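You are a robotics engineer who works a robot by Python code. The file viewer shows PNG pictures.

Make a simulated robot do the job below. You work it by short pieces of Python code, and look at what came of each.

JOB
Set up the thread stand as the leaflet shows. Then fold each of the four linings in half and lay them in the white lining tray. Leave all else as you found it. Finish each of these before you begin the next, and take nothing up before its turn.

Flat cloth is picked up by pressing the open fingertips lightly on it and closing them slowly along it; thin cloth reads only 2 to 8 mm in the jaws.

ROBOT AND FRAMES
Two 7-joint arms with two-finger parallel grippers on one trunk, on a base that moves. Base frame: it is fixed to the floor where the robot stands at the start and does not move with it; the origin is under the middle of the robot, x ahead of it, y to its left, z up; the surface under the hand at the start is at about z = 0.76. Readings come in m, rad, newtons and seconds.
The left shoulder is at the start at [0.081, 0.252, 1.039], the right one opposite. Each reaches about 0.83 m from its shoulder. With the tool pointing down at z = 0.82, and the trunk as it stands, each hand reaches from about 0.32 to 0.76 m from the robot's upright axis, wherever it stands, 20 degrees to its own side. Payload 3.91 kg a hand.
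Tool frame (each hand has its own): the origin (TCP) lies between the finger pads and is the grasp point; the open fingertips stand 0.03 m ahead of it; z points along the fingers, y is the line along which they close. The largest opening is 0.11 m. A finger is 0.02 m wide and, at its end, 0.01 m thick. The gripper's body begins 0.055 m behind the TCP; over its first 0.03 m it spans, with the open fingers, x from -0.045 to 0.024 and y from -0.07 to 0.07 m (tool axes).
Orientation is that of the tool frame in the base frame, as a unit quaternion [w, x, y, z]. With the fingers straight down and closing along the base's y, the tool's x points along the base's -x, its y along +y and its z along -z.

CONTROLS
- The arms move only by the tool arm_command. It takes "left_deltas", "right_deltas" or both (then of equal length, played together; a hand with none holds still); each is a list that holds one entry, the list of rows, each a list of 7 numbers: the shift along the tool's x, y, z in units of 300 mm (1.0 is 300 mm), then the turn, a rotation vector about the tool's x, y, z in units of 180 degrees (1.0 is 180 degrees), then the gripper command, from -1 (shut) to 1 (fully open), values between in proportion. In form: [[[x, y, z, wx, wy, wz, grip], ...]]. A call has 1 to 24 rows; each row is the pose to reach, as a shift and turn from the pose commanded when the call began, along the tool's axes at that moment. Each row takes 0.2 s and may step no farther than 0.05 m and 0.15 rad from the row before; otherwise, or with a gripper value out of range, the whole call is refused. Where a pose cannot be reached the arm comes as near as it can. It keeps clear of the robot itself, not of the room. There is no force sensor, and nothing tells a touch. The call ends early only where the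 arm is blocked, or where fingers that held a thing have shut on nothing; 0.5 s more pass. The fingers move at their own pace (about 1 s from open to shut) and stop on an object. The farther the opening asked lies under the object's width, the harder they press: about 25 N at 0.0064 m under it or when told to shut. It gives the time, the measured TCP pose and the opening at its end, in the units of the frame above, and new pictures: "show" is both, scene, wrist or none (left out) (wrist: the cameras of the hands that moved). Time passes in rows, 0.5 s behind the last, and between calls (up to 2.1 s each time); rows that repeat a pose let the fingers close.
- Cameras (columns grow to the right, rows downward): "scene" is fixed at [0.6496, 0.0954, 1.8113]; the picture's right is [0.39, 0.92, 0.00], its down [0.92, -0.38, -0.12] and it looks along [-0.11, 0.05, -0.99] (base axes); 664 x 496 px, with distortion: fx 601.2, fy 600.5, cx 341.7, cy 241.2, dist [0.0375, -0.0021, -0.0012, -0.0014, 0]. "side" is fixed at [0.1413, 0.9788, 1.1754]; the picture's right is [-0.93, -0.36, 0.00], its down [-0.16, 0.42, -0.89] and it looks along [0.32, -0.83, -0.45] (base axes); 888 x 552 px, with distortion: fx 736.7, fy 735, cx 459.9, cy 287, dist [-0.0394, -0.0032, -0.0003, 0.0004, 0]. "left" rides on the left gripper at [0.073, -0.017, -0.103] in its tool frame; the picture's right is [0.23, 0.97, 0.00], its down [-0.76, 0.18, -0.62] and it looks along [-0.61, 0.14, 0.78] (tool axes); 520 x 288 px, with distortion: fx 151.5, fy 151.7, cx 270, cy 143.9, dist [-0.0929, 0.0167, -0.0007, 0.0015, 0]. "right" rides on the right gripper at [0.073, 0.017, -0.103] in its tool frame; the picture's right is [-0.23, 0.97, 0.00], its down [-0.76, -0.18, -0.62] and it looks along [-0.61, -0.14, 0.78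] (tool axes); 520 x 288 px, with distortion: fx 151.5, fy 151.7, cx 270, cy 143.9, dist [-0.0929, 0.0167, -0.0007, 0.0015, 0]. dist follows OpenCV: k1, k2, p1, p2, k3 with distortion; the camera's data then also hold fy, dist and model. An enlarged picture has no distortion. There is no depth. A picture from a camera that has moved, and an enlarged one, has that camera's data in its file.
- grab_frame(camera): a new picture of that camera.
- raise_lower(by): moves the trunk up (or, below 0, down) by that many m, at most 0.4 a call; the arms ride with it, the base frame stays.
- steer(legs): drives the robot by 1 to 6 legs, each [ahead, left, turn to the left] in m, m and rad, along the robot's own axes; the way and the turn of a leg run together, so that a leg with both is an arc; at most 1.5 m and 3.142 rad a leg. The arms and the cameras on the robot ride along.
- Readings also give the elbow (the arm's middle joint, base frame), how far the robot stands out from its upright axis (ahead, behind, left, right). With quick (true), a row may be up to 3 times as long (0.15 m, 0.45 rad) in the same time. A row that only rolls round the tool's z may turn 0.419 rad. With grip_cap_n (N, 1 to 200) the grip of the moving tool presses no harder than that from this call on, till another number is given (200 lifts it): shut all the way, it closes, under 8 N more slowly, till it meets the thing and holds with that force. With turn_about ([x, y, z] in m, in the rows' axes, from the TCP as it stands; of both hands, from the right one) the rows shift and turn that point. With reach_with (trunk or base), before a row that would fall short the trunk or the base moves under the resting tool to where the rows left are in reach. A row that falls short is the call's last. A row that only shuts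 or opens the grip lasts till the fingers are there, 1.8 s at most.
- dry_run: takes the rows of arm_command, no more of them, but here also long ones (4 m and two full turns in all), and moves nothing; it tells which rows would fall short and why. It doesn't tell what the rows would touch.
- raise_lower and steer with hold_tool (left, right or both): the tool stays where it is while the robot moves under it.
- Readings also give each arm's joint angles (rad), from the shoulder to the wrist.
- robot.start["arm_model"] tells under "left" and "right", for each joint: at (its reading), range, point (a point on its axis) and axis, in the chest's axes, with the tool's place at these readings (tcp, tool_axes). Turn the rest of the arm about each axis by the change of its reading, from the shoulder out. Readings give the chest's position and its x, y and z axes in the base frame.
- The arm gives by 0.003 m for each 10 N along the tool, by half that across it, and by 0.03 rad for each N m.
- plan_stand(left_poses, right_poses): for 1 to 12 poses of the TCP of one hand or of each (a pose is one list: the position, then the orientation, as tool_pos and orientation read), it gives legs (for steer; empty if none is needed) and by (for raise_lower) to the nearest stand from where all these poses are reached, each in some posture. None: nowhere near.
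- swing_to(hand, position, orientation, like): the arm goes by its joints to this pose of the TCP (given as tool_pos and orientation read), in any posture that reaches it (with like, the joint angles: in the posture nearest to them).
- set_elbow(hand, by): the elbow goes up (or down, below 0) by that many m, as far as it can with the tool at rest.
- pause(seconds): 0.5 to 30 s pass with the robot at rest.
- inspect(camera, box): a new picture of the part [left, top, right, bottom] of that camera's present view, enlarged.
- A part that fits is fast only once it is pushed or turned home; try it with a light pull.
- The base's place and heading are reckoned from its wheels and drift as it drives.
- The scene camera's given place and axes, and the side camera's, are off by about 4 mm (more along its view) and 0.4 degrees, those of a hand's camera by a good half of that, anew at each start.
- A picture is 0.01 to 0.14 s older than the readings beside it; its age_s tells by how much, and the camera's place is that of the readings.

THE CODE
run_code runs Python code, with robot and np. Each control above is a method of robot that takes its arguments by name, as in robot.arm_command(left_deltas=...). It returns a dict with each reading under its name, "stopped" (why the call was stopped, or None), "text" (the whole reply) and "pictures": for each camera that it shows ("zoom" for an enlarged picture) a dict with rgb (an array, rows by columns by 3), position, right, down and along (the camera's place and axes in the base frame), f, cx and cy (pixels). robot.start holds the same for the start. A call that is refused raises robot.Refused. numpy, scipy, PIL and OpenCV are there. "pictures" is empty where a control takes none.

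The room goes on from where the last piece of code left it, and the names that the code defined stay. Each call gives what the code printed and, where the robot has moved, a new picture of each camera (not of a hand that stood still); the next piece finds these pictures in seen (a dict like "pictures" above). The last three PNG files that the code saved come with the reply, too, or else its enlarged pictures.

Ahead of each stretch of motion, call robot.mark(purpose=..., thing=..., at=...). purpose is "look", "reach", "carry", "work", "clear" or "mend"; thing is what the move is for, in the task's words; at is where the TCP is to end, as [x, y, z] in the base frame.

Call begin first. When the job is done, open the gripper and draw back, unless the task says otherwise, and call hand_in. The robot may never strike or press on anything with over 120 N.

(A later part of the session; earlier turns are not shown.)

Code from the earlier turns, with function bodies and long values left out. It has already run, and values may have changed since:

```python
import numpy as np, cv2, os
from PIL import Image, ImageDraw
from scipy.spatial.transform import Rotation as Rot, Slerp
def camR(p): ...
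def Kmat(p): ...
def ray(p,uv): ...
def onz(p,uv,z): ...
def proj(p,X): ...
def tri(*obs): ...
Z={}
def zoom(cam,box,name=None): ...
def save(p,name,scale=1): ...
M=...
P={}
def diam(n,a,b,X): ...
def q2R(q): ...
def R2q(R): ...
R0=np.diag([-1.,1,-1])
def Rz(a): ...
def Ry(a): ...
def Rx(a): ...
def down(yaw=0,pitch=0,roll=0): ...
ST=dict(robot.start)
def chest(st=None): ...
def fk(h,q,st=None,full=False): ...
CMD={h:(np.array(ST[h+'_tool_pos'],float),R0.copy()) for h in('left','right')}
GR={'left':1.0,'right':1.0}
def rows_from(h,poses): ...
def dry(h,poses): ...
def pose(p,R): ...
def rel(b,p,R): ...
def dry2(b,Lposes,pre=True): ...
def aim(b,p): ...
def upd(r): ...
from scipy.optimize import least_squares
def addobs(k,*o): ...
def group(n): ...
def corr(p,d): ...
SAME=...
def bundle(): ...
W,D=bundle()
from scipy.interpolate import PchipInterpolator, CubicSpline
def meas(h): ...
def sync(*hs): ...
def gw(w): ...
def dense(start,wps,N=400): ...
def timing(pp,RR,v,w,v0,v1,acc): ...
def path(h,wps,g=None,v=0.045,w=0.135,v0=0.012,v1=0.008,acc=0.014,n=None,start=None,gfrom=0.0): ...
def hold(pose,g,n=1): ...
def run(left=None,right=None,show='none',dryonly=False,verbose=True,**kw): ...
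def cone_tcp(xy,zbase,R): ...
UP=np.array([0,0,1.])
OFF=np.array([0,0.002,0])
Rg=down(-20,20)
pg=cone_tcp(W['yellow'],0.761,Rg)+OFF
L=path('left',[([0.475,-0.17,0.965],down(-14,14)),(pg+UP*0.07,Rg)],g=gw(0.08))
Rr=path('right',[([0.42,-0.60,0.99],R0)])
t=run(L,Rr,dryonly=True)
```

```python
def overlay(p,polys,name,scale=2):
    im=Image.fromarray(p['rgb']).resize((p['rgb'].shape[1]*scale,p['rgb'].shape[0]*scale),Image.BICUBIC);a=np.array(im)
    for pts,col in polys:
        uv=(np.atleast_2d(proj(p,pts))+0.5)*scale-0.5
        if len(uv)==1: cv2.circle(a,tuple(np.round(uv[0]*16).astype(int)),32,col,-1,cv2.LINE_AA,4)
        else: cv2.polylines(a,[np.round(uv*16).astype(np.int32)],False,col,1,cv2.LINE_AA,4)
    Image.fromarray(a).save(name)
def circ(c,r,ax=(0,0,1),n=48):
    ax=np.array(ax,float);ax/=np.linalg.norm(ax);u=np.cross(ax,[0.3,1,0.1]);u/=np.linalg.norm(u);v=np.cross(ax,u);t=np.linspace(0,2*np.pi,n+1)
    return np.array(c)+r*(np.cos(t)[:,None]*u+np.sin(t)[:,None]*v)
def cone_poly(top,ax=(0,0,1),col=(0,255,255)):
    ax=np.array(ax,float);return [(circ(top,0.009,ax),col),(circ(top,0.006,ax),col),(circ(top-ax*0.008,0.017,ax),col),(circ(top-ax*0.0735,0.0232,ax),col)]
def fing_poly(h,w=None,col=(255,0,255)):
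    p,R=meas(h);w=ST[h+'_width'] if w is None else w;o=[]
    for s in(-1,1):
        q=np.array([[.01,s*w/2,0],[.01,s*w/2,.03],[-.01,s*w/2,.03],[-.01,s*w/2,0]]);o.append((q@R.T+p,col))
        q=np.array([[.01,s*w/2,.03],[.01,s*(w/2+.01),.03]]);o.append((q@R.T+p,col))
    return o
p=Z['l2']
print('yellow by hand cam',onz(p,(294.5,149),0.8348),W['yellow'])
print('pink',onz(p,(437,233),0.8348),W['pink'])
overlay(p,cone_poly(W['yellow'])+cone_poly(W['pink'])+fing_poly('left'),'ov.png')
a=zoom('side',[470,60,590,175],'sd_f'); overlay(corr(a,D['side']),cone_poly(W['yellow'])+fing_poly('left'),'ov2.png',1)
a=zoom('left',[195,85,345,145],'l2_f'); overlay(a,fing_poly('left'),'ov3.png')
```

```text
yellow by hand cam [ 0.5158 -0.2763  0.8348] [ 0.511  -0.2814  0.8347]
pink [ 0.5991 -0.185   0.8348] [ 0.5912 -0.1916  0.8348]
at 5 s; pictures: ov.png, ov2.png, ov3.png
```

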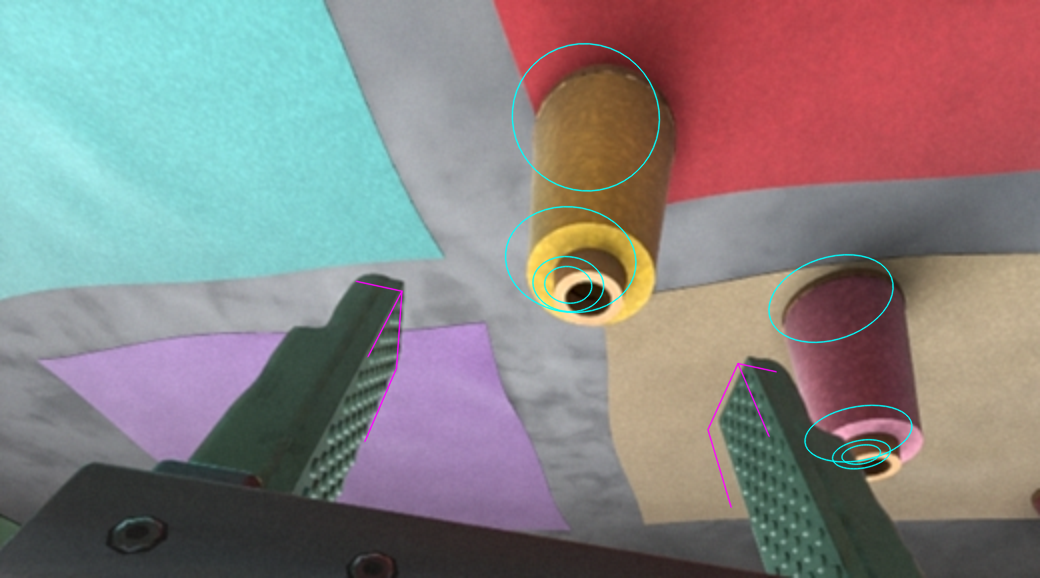

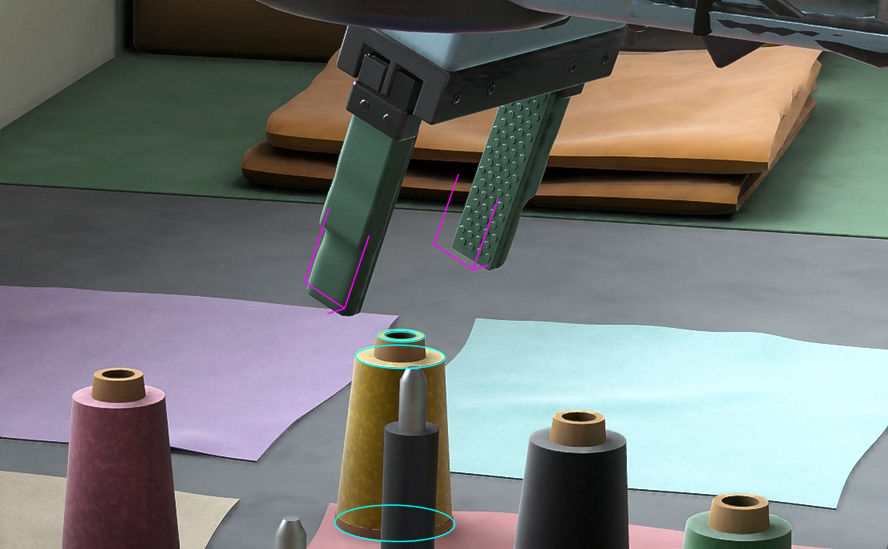

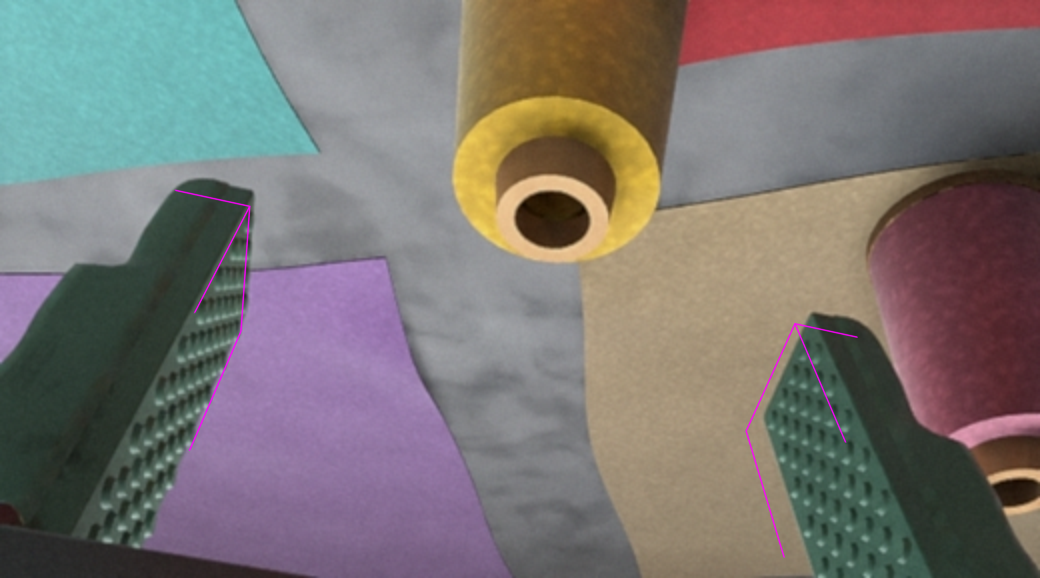

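```python
MOUNT={'left':np.radians([0.46,0.28,0.23]),'right':np.zeros(3)}
def hcam(p,h='left'):
    R=meas(h)[1]; return corr(p,np.r_[0,0,0,R@MOUNT[h]])
from scipy.ndimage import map_coordinates, gaussian_filter
def edge_fit(views,model,x0,sig,iters=(8,5,3,2),verbose=False):
    # views: list of cams; model(x,cam)-> list of (pts Nx3 polyline) ; fits colour edges along normals
    x=np.array(x0,float);ims=[gaussian_filter(cv2.cvtColor(v['rgb'],cv2.COLOR_RGB2LAB).astype(float),(1,1,0)) for v in views]
    for rng in iters:
        obs=[]
        for v,im in zip(views,ims):
            o=[]
            for pts in model(x,v):
                uv=proj(v,pts);t=np.gradient(uv,axis=0);nn=np.c_[t[:,1],-t[:,0]];nn/=np.linalg.norm(nn,axis=1)[:,None]+1e-9
                s=np.arange(-rng-1,rng+1.01,0.25);q=uv[:,None,:]+nn[:,None,:]*s[None,:,None]
                val=np.stack([map_coordinates(im[:,:,c],[q[...,1],q[...,0]],order=1,mode='nearest') for c in range(3)],-1)
                g=np.linalg.norm(val[:,8:]-val[:,:-8],axis=-1);ss=s[4:-4]
                j=(g*np.exp(-(ss/(1.5*rng))**2)).argmax(1);gm=g[np.arange(len(j)),j]
                ins=(uv[:,0]>3)&(uv[:,0]<im.shape[1]-4)&(uv[:,1]>3)&(uv[:,1]<im.shape[0]-4)
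                o.append((uv+nn*ss[j][:,None],nn,np.clip(gm/15,0,1)*ins))
            obs.append(o)
        def res(y):
            r=[]
            for v,o in zip(views,obs):
                for pts,(e,nn,wt) in zip(model(y,v),o): r.append(((proj(v,pts)-e)*nn).sum(1)*wt)
            return np.r_[np.concatenate(r),(y-x0)/np.array(sig)]
        s=least_squares(res,x,loss='cauchy',f_scale=max(0.7,rng/3),x_scale=np.array(sig));x=s.x
    return x,float(np.median(np.abs(s.fun)))
def arc(c,r,ax,cam,a0,a1,n=20):
    ax=np.array(ax,float);ax/=np.linalg.norm(ax);u=np.array(cam['position'])-c;u-=ax*(u@ax);u/=np.linalg.norm(u);v=np.cross(ax,u);t=np.radians(np.linspace(a0,a1,n))
    return c+r*(np.cos(t)[:,None]*u+np.sin(t)[:,None]*v)
def sil(c0,r0,c1,r1,cam,n=12):
    ax=c1-c0;L=np.linalg.norm(ax);ax=ax/L;d=np.array(cam['position'])-c0;hh=d@ax;u=d-ax*hh;rho=np.linalg.norm(u);u/=rho;v=np.cross(ax,u)
    ca=np.clip((r0+(r1-r0)*hh/L)/rho,-.99,.99);sa=np.sqrt(1-ca*ca);t=np.linspace(0,1,n)[:,None];o=[]
    for s in(-1,1):
        e=ca*u+s*sa*v;o.append((c0+r0*e)*(1-t)+(c1+r1*e)*t)
    return o
def axis_of(x): 
    a=np.array([x[3],x[4],1.]);return a/np.linalg.norm(a)
HC=0.0738
def rc(h): return 0.023+(0.017-0.023)*(h-0.004)/(0.0658-0.004)
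def cone_model(x,cam,top=True,hs=(0.006,0.062),base=True):
    b=x[:3];a=axis_of(x);o=[]
    if base:o.append(arc(b,0.0232,a,cam,-65,65))
    o+=sil(b+a*hs[0],rc(hs[0]),b+a*hs[1],rc(hs[1]),cam)
    if top:o+=[arc(b+a*HC,0.006,a,cam,0,345,16),arc(b+a*(HC-0.008),0.017,a,cam,-110,110,20)]
    return o
def show_fit(v,model,x,name,scale=2): overlay(v,[(p,(0,255,255)) for p in model(x,v)],name,scale)
p=hcam(Z['l2']);t0=onz(p,(294.5,149),0.8348)
x,e=edge_fit([p],cone_model,np.r_[t0-UP*HC,0,0],[.005,.005,.005,.002,.002]);print(x,e,W['yellow'])
show_fit(p,cone_model,x,'ov.png')
v=corr(Z['sd_t1'],D['side'])
for n in['pink','black','green','blue']:
    y,e=edge_fit([v],cone_model,np.r_[W[n]-UP*HC,0,0],[.001,.001,.001,.002,.002],iters=(3,2));print(n,(y[:3]-W[n]+UP*HC)*1000,e)
overlay(v,[(q,(0,255,255)) for n in['pink','black','green','blue'] for q in cone_model(np.r_[W[n]-UP*HC,0,0],v)],'ov2.png',1)
```

```text
[ 0.5183 -0.2782  0.7587 -0.0265 -0.0004] 0.2628818837238903 [ 0.511  -0.2814  0.8347]
pink [ 0.2019 -2.2794 -0.5097] 0.2210641532443205
black [ 0.2678 -1.2814 -0.4084] 0.2787280187124118
green [ 0.3057 -1.6985 -0.5556] 0.2445548835251652
blue [ 0.3936 -0.7433 -0.2451] 0.20882315495747972
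at 5 s; pictures: ov.png, ov2.png
```

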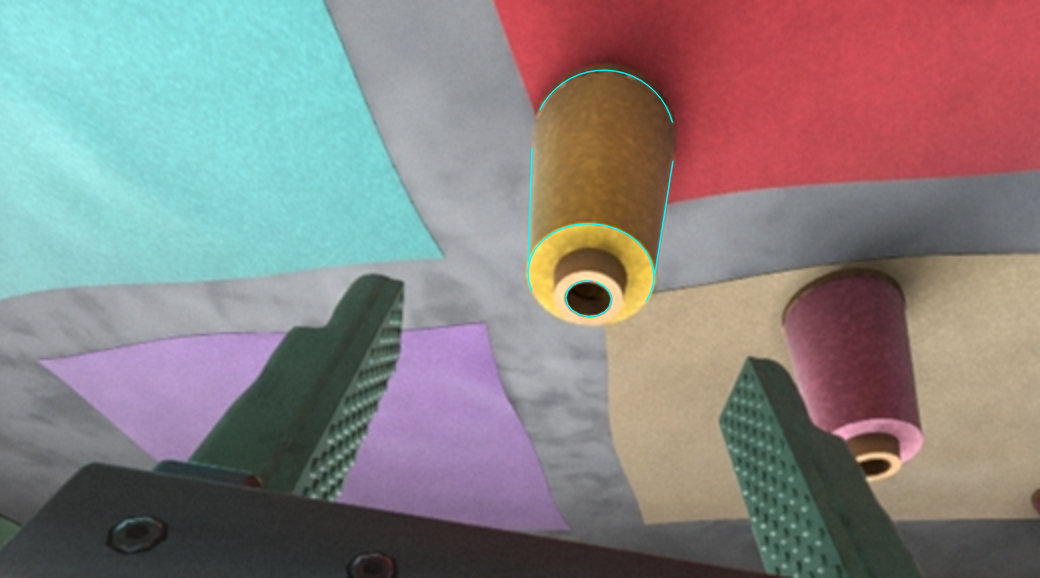

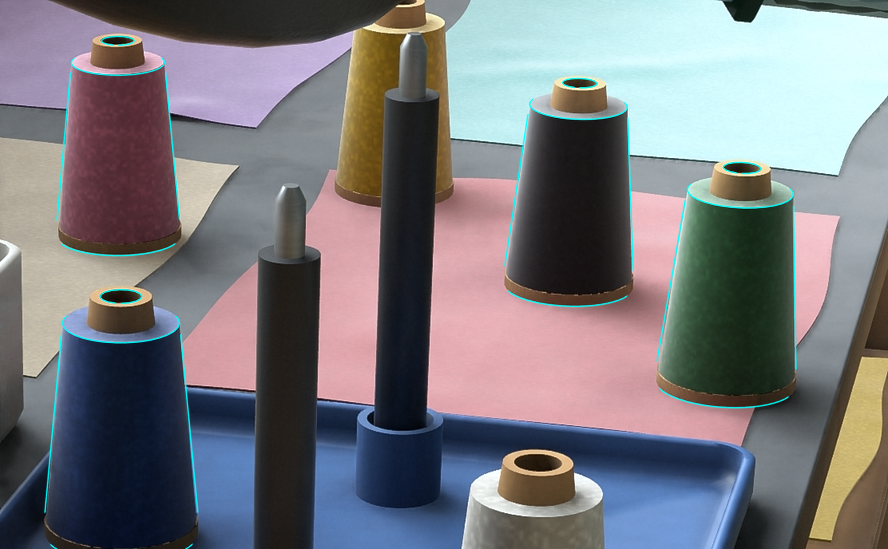

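```python
# refine cone dimensions from the side camera
def cm2(x,cam):
    rb,r0,r1,h1,zb=x;o=[]
    for n,dz in[('pink',0),('black',0),('green',0)]:
        t=W[n]+[0.0002,0,0];b=t-UP*zb
        o+=[arc(b,rb,UP,cam,-65,65),arc(t-UP*h1,r1,UP,cam,-80,80)]+sil(b+UP*0.008,r0+(r1-r0)*(0.004/(zb-h1-0.004)),t-UP*(h1+.003),r1+(r0-r1)*.003/(zb-h1-.004),cam)
    return o
xx,e=edge_fit([v],cm2,np.array([.0232,.023,.017,.008,.0738]),[.002]*5,iters=(4,3,2));print(xx,e)
OFF=np.array([0.004,0.0035,-0.001])
pg=cone_tcp(W['yellow'],0.761,Rg)+OFF
sync('left')
robot.mark(purpose='reach',thing='yellow thread cone',at=list(pg))
L=path('left',[(pg+UP*0.035,Rg),(pg,Rg)],v=0.025);L+=hold(L[-1],-1,1)
run(L)
a=zoom('left',[190,50,350,170],'l3'); a=zoom('side',[470,90,590,190],'sd_f')
```

```text
[0.023  0.0226 0.0169 0.008  0.0737] 0.3561077953468075
left t 6.9 rows 5 pos [ 0.5096 -0.2759  0.814 ] err mm [-0.6  0.2 -0.1] rot err deg [-0.36 -0.18 -0.06] w 0.0403 q [2.103, 0.082, -1.653, 1.632, 1.176, -1.367, 1.258] elbow [0.4148, 0.0528, 1.0202]
at 7 s; pictures: scene, left, side, 126_zoom.png, 127_zoom.png
```

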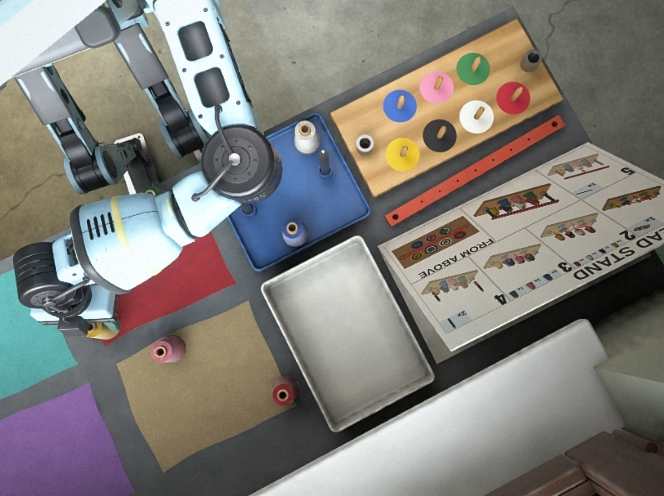

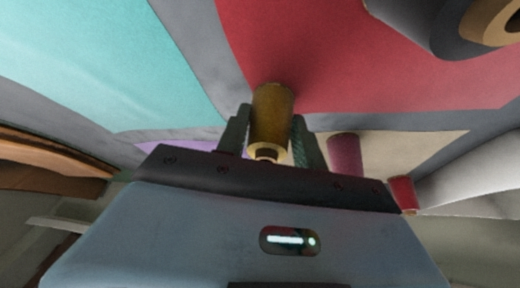

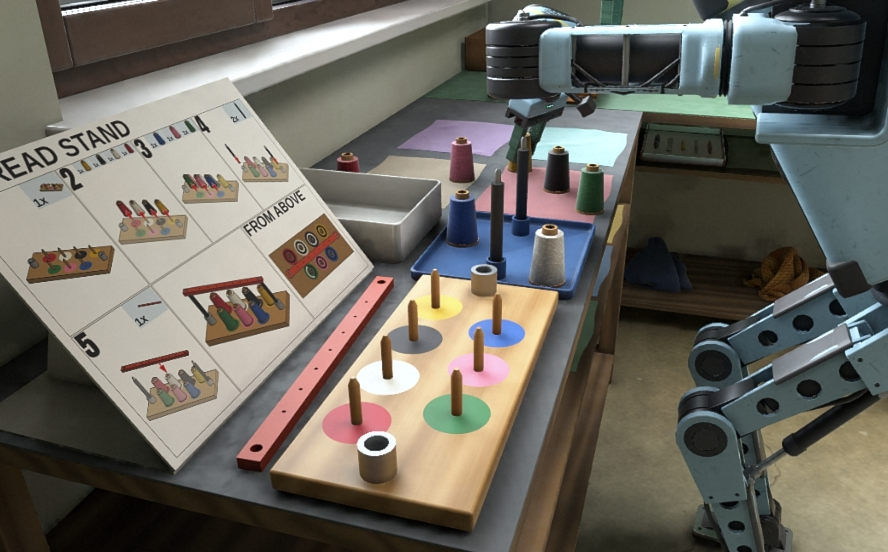

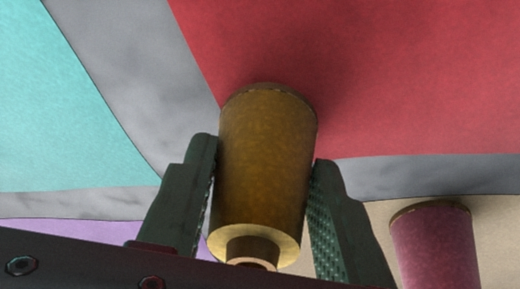

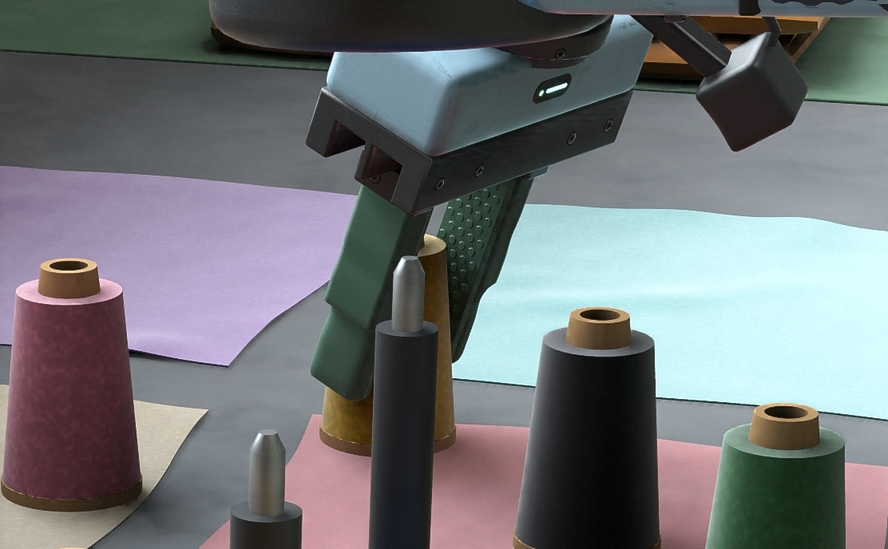

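```python
def rc(h): return 0.0226+(0.0169-0.0226)*(h-0.004)/(0.0657-0.004)
def cone_model(x,cam,top=True,hs=(0.006,0.062),base=True):
    b=x[:3];a=axis_of(x);o=[]
    if base:o.append(arc(b,0.023,a,cam,-65,65))
    o+=sil(b+a*hs[0],rc(hs[0]),b+a*hs[1],rc(hs[1]),cam)
    if top:o+=[arc(b+a*HC,0.006,a,cam,0,345,16),arc(b+a*(HC-0.008),0.0169,a,cam,-110,110,20)]
    return o
Rp=down(20,20); ph=cone_tcp(W['pinY'],0.841,Rp)+OFF
p0=CMD['left'][0]
L=path('left',[(p0+UP*0.06,Rg),([0.52,-0.13,0.945],down(-10,20)),([0.49,0.17,0.955],down(12,20)),(ph+UP*0.02,Rp),(ph,Rp)])
t=run(L,dryonly=True)
if 'every row' in t:
    robot.mark(purpose='carry',thing='yellow thread cone',at=list(cone_tcp(W['pinY'],0.7825,Rp)+OFF))
    run(L)
    a=zoom('left',[190,20,370,170],'l4'); a=zoom('side',[375,190,495,330],'sd_h')
```

```text
dry 18 rows: every row is in reach
left t 11.1 rows 18 pos [0.4296 0.3073 0.8903] err mm [-1.1  0.8 -3.8] rot err deg [-0.26 -0.04  0.06] w 0.0403 q [2.149, 1.669, -1.468, 2.112, 1.374, -1.405, 0.812] elbow [0.0802, 0.392, 1.043]
at 11 s; pictures: scene, left, side, 131_zoom.png, 132_zoom.png
```

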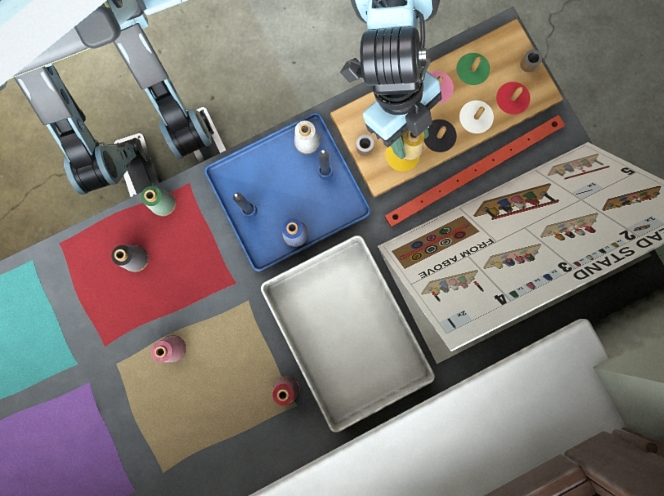

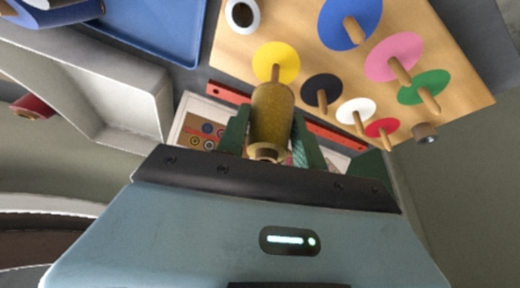

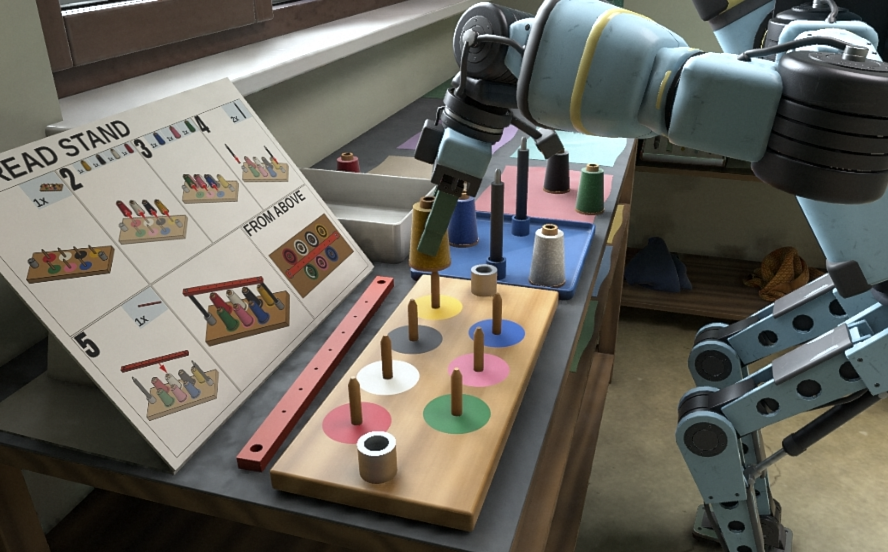

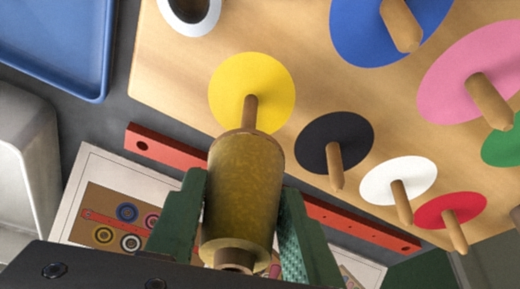

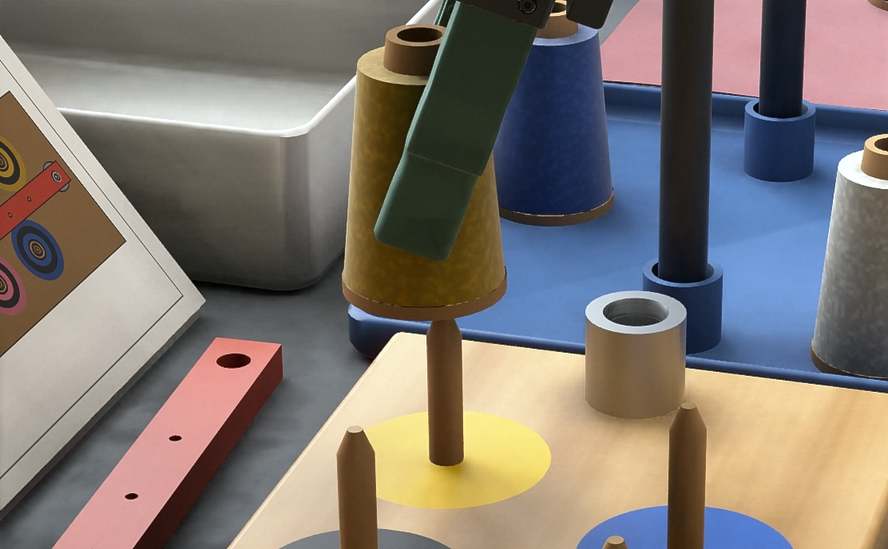

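```python
print(Z['l4']['position'],seen['left']['position'],ST['chest position'])
pm,Rm_=meas('left');print('cam in tool',Rm_.T@(Z['l4']['position']-pm), Rm_.T@(Z['l2']['position']-Z['l2']['position']))
PINS=['pinY','pinK','pinW','pinR','pinB','pinP','pinG'];ZB=0.7825
def stand_pts(cam,names,socks=()):
    o=[arc(np.r_[W[n][:2],ZB],0.030,UP,cam,0,355,48) for n in names]
    for n in names: o+=sil(np.r_[W[n][:2],ZB+0.004],0.005,np.r_[W[n][:2],ZB+0.034],0.005,cam,8)
    for n in socks: o.append(arc(W[n],0.0152,UP,cam,0,350,30))
    return o
def fit_cam(p,names,socks=(),x0=None,iters=(14,8,5,3,2),extra=None):
    c=np.array(p['position'])
    def model(x,cam):
        Rm=Rot.from_rotvec(x[3:]).as_matrix();pc=corr(p,x)
        return [(q-c-x[:3])@Rm+c for q in stand_pts(pc,names,socks)+(extra(pc) if extra else [])]
    x,e=edge_fit([p],model,np.zeros(6) if x0 is None else x0,[.004]*3+[.004]*3,iters=iters)
    return corr(p,x),x,e
p=hcam(Z['l4']);pc,xc,e=fit_cam(p,PINS[:6],x0=np.r_[-OFF,0,0,0]);print('cam corr',xc[:3]*1000,np.degrees(xc[3:]),e)
v=corr(Z['sd_h'],D['side'])
def held_model(x,cam):
    if cam['rgb'].shape[1]>600: return cone_model(x,cam,top=False,hs=(0.006,0.02))+[arc(x[:3]+axis_of(x)*HC,0.006,axis_of(x),cam,0,345,16)]+sil(x[:3]+axis_of(x)*0.02,rc(.02),x[:3]+axis_of(x)*0.06,rc(.06),cam)
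    return cone_model(x,cam,top=False,hs=(0.006,0.018))+[arc(x[:3]+axis_of(x)*(HC-0.008),0.0169,axis_of(x),cam,-100,100,24)]
b0=pm+0.015*Rm_[:,2]-UP*0.04+xc[:3]
x,e=edge_fit([pc,v],held_model,np.r_[b0,0,0],[.004,.004,.004,.03,.03],iters=(14,8,5,3,2));print('cone',x,e,'b0',b0,'pin',W['pinY'])
overlay(pc,[(q,(0,255,255)) for q in held_model(x,pc)+stand_pts(pc,PINS)],'ov.png')
overlay(v,[(q,(0,255,255)) for q in held_model(x,v)+stand_pts(v,PINS)],'ov2.png',1)
```

```text
[0.338  0.2563 0.9622] [0.338  0.2563 0.9622] [0.0635, -0.1945, 1.0506]
cam in tool [ 0.0728 -0.0168 -0.1028] [0. 0. 0.]
cam corr [-0.7436 -0.5932  1.2026] [ 0.0809 -0.2498  0.1107] 0.20256954932244342
cone [ 0.4358  0.3085  0.838  -0.0022 -0.0095] 0.19197634935539606 b0 [0.4337 0.3084 0.8374] pin [0.4315 0.3047 0.829 ]
at 11 s; pictures: ov.png, ov2.png
```

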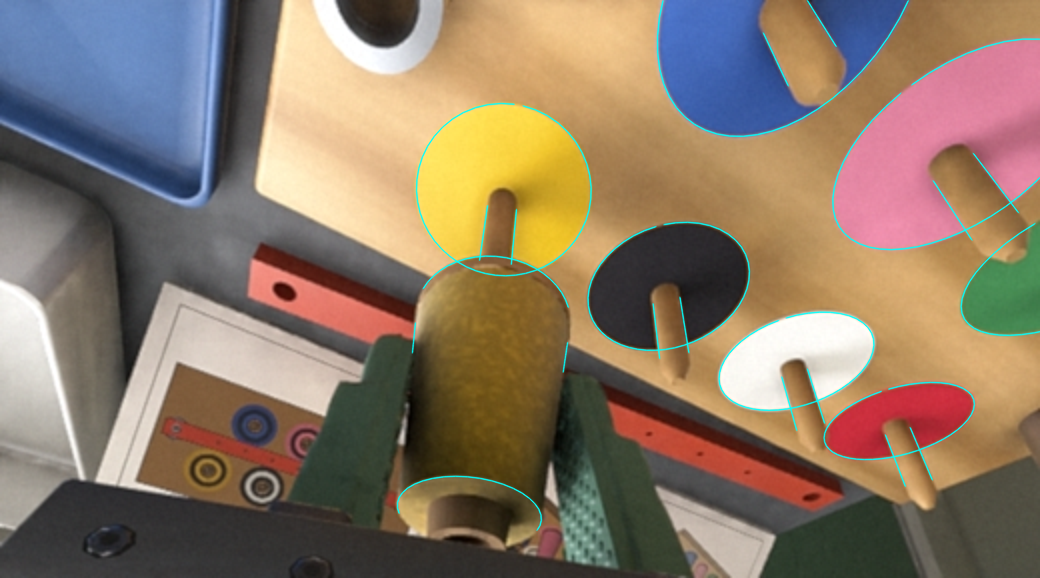

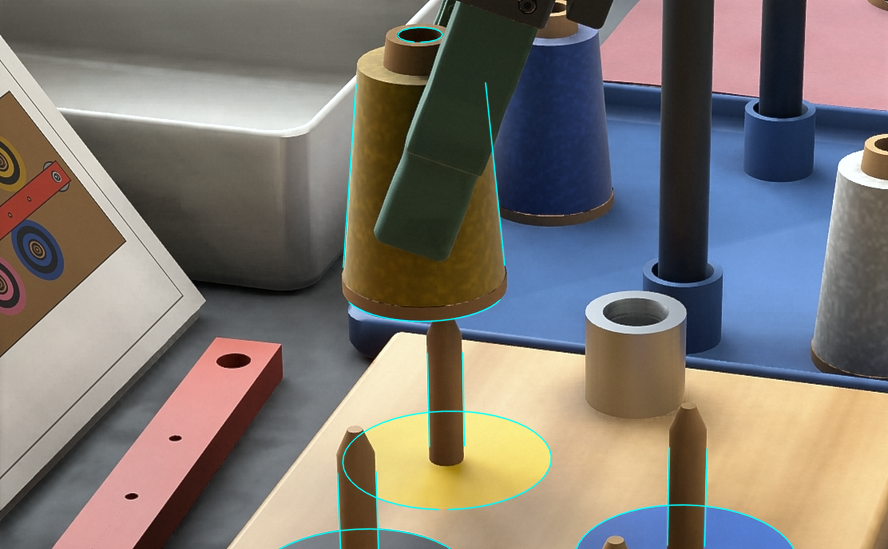

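```python
def lower_cone(x,pin,thing,zend=ZB+0.0005):
    sync('left');p0,R=CMD['left']
    a=axis_of(x)
    d=np.r_[W[pin][:2]-x[:2],0];dz=x[2]-zend;gap=x[2]-W[pin][2]
    # take out the cone's lean while it goes down
    Rf=Rot.from_rotvec(np.cross(a,UP)).as_matrix() if np.hypot(a[0],a[1])>0.012 else np.eye(3)
    base=p0+0.015*R[:,2]-UP*0.04
    def ps(z,f=1): return (base+d*f-UP*z+Rf@(p0-base),Rf@R,GR['left'])
    zs=[max(gap-0.006,0.001),gap+0.003];zs+=list(np.linspace(gap+0.003,dz-0.005,4)[1:])+[dz]
    L=[ps(z) for z in zs]
    robot.mark(purpose='carry',thing=thing,at=list(L[-1][0]))
    return run(L)
r=lower_cone(x,'pinY','yellow thread cone')
a=zoom('side',[375,230,495,330],'sd_h')
```

```text
left t 12.8 rows 6 pos [0.426  0.3034 0.8351] err mm [ 0.6 -0.1 -0.2] rot err deg [0.09 0.13 0.02] w 0.0403 q [2.044, 1.676, -1.55, 2.133, 1.271, -1.251, 0.867] elbow [0.0778, 0.392, 1.0398]
at 13 s; pictures: scene, left, side, 135_zoom.png
```

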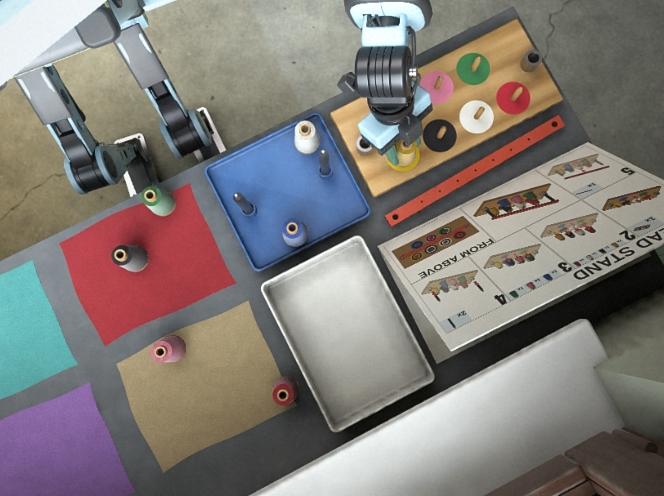

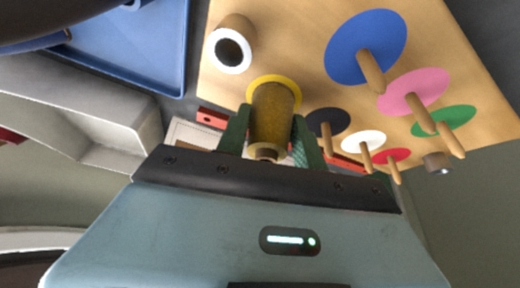

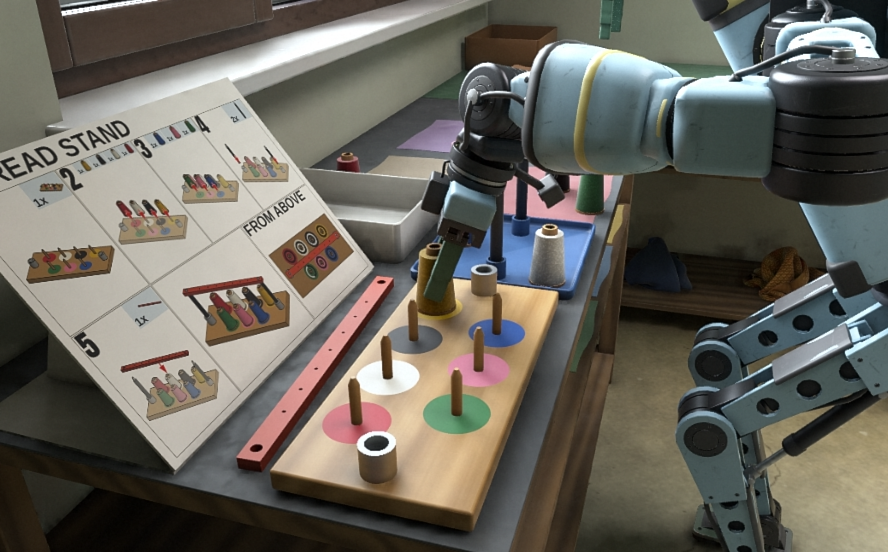

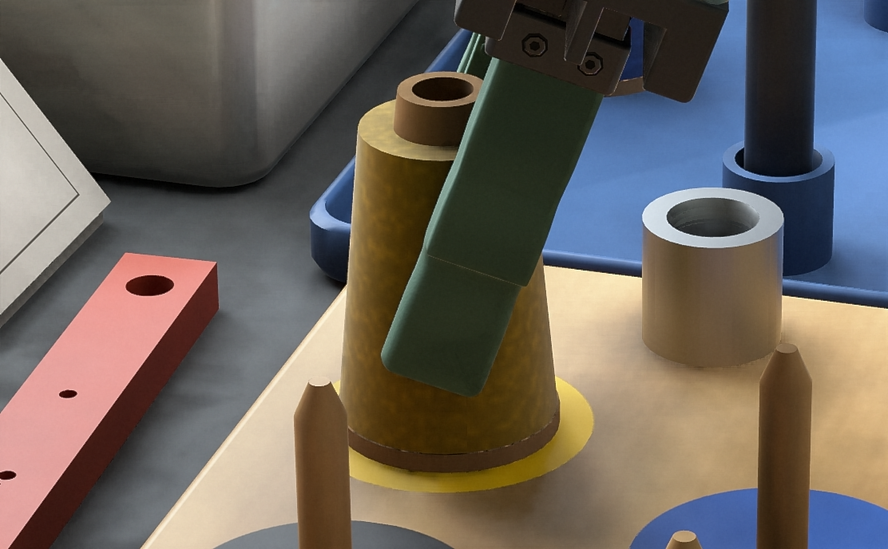

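```python
def cone_z(x0,box=(375,230,495,330)):
    v=corr(zoom('side',box),D['side'])
    x,e=edge_fit([v],held_model,x0,[.002,.0002,.004,.01,.001],iters=(10,5,3,2));return x,v
xb=np.r_[W['pinY'][:2],ZB,0,0]
print('seated',cone_z(xb)[0])
p0,R=CMD['left']
robot.mark(purpose='work',thing='yellow thread cone',at=list(p0-UP*0.005))
run([(p0-UP*0.005,R,-1)])
print('pressed',cone_z(xb)[0])
run([(p0+UP*0.002,R,-1)])
x_,v=cone_z(xb);print('pulled',x_)
```

```text
seated [ 0.4315  0.3047  0.7833 -0.0026 -0.0002]
left t 13.2 rows 1 pos [0.4261 0.3034 0.8347] err mm [ 0.7 -0.1  4.4] rot err deg [ 0.04 -0.36  0.12] w 0.0403 q [2.04, 1.677, -1.552, 2.133, 1.267, -1.241, 0.869] elbow [0.077, 0.3921, 1.0409]
pressed [ 0.4328  0.3025  0.7816 -0.0012 -0.0002]
left t 13.7 rows 1 pos [0.4258 0.3032 0.8373] err mm [ 0.4 -0.3 -0. ] rot err deg [0.09 0.13 0.02] w 0.0403 q [2.044, 1.677, -1.541, 2.135, 1.276, -1.258, 0.866] elbow [0.0781, 0.3921, 1.0408]
pulled [ 0.4312  0.3047  0.7833  0.0084 -0.    ]
at 14 s; pictures: scene, side, 137_zoom.png, 139_zoom.png, 141_zoom.png
```

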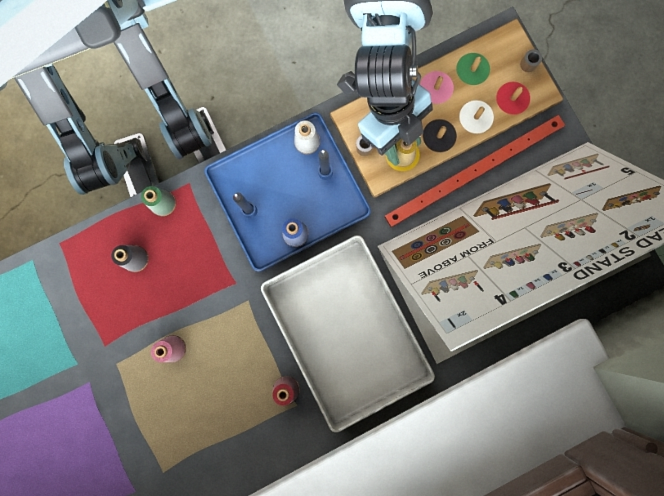

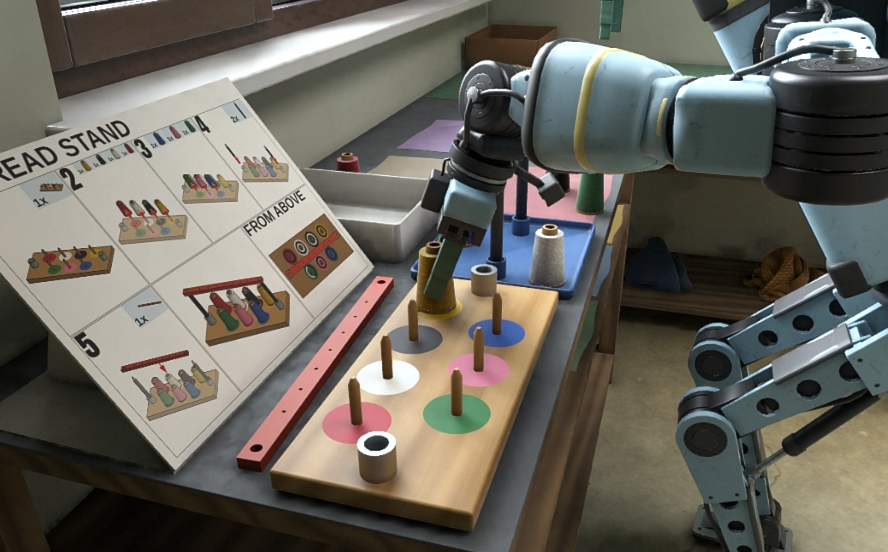

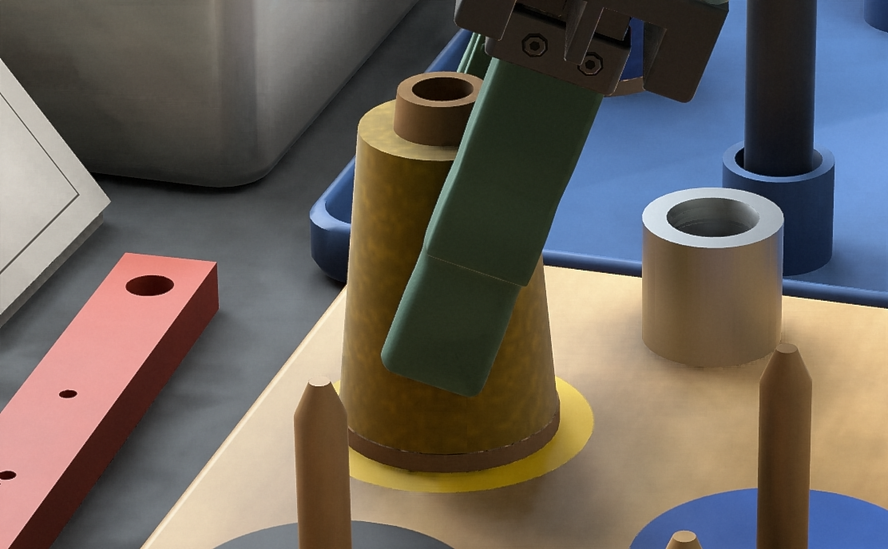

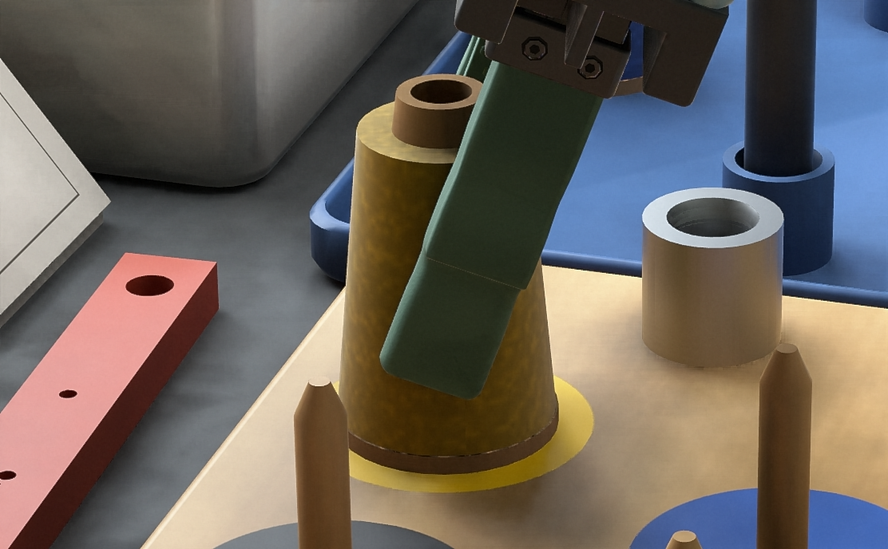

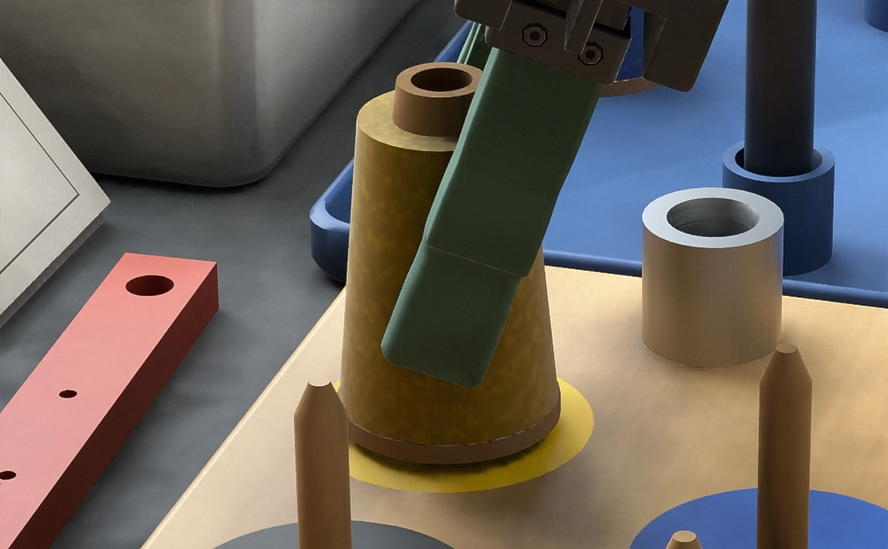

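```python
robot.mark(purpose='work',thing='yellow thread cone',at=list(p0-UP*0.011))
run([(p0-UP*0.004,R,-1),(p0-UP*0.011,R,-1)])
a=zoom('side',(395,270,475,325))
run([(p0+UP*0.0015,R,-1)])
a=zoom('side',(395,270,475,325))
```

```text
left t 14.4 rows 2 pos [0.4254 0.3036 0.8343] err mm [ 0.   0.1 10. ] rot err deg [ 0.05 -0.95 -0.01] w 0.0403 q [2.03, 1.682, -1.546, 2.136, 1.26, -1.227, 0.871] elbow [0.0761, 0.392, 1.0409]
left t 15.2 rows 1 pos [0.426  0.3033 0.8367] err mm [ 0.6 -0.2 -0.1] rot err deg [0.09 0.13 0.02] w 0.0403 q [2.032, 1.676, -1.532, 2.133, 1.274, -1.255, 0.867] elbow [0.0779, 0.392, 1.041]
at 15 s; pictures: scene, side, 144_zoom.png, 146_zoom.png
```

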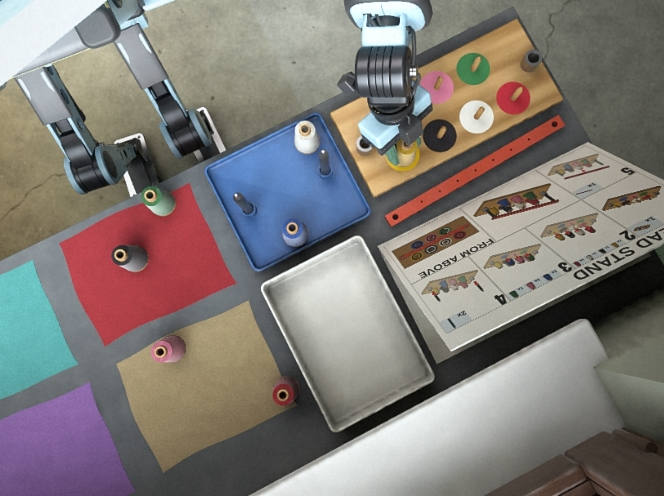

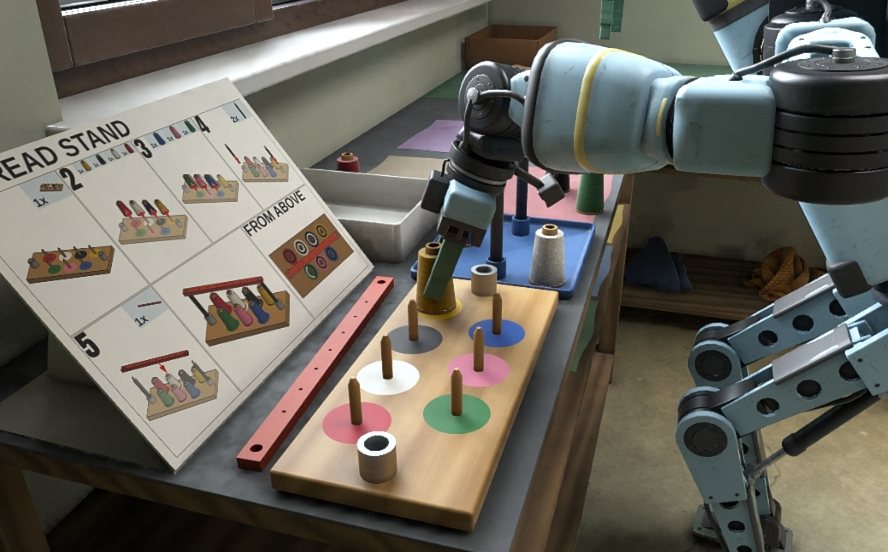

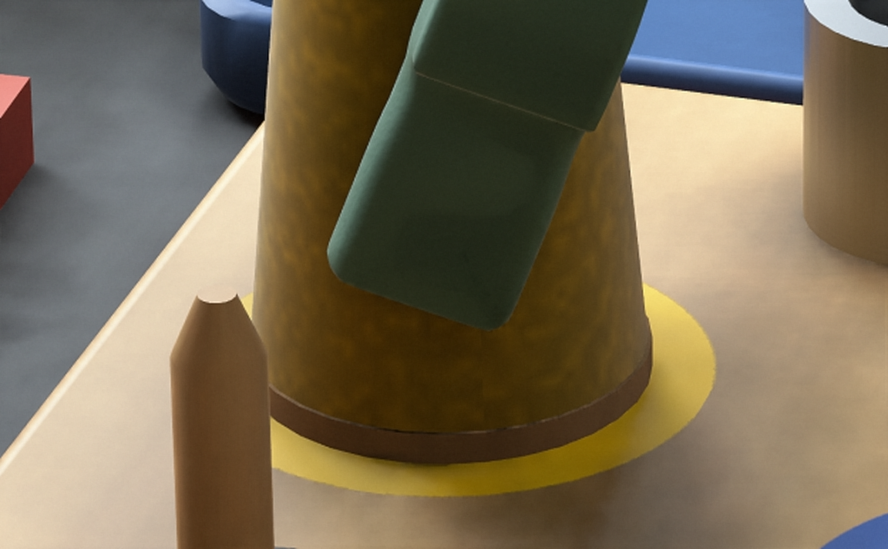

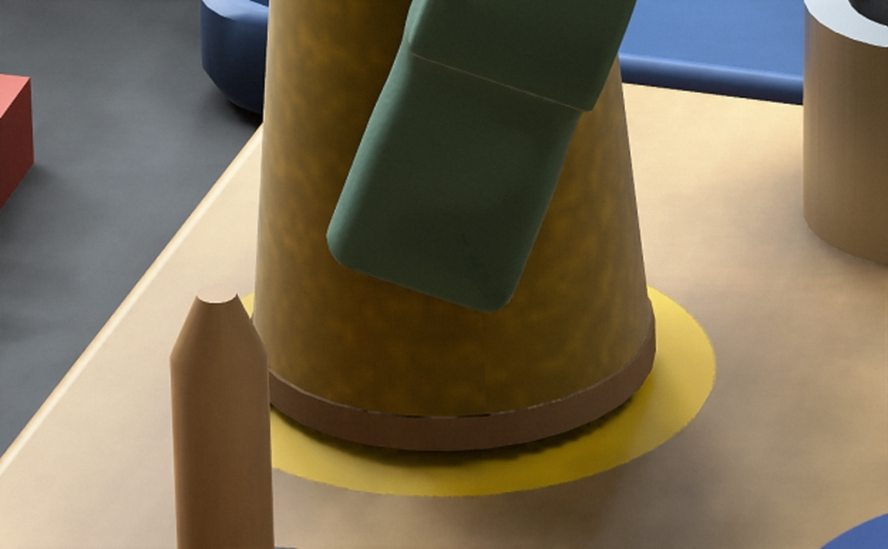

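```python
OFFS=np.array([-0.001,0.0005,-0.001])
def release_and_go(thing,nxt,via,Rg,pg,wopen=0.062,lift=0.075,hover=0.07,pre=None,wnext=0.08):
    p0,R=CMD['left']
    if pre is not None: p0=pre
    L0=([(p0,R,GR['left'])] if pre is not None else [])+[(p0,R,gw(wopen))]
    L=path('left',[(p0+UP*lift,R)]+via+[(pg+UP*hover,Rg)],start=(p0,R),g=gw(wnext))
    L=[(p,Rr,gw(wopen) if i<4 else g) for i,(p,Rr,g) in enumerate(L)]
    t=run(L0+L,dryonly=True)
    if 'every row' not in t: return False
    robot.mark(purpose='clear',thing=thing,at=list(p0+UP*lift))
    run(L0,verbose=False)
    robot.mark(purpose='reach',thing=nxt,at=list(pg))
    run(L); return True
def look_cone(n,zb=0.761,off=None,name='ov.png'):
    off=OFF if off is None else off
    c=hcam(robot.grab_frame(camera='left')['pictures']['left'])
    u=proj(c,[W[n]+off,W[n]+off-UP*HC]).mean(0)
    p=hcam(zoom('left',[u[0]-75,max(u[1]-55,0),u[0]+75,u[1]+55]))
    x,e=edge_fit([p],cone_model,np.r_[W[n]+off-UP*HC,0,0],[.005,.005,.0005,.0005,.0005],iters=(20,12,8,5,3,2))
    top=x[:3]+axis_of(x)*HC;print(n,'top',top,'off mm',(top-W[n])*1000,'tilt',x[3:],e);show_fit(p,cone_model,x,name);return x
Rg=down(-22,20); pg=cone_tcp(W['black'],0.761,Rg)+OFF
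ok=release_and_go('yellow thread cone','black thread cone',[([0.48,0.16,0.965],down(10,20)),([0.465,-0.08,0.96],down(-12,20))],Rg,pg,pre=p0-UP*0.0005)
if ok: x=look_cone('black')
```

```text
dry 19 rows: every row is in reach
left t 19.8 rows 17 pos [ 0.4201 -0.1915  0.8849] err mm [ 0.3 -0.   0.8] rot err deg [-0.08  0.19  0.08] w 0.0803 q [2.152, 0.337, -1.487, 2.147, 1.269, -1.587, 1.417] elbow [0.406, 0.1382, 1.04]
black top [ 0.426  -0.1947  0.8303] off mm [ 5.4515  2.2209 -4.3986] tilt [-0.0001 -0.    ] 0.3774474081670065
at 20 s; pictures: scene, left, side, ov.png
```

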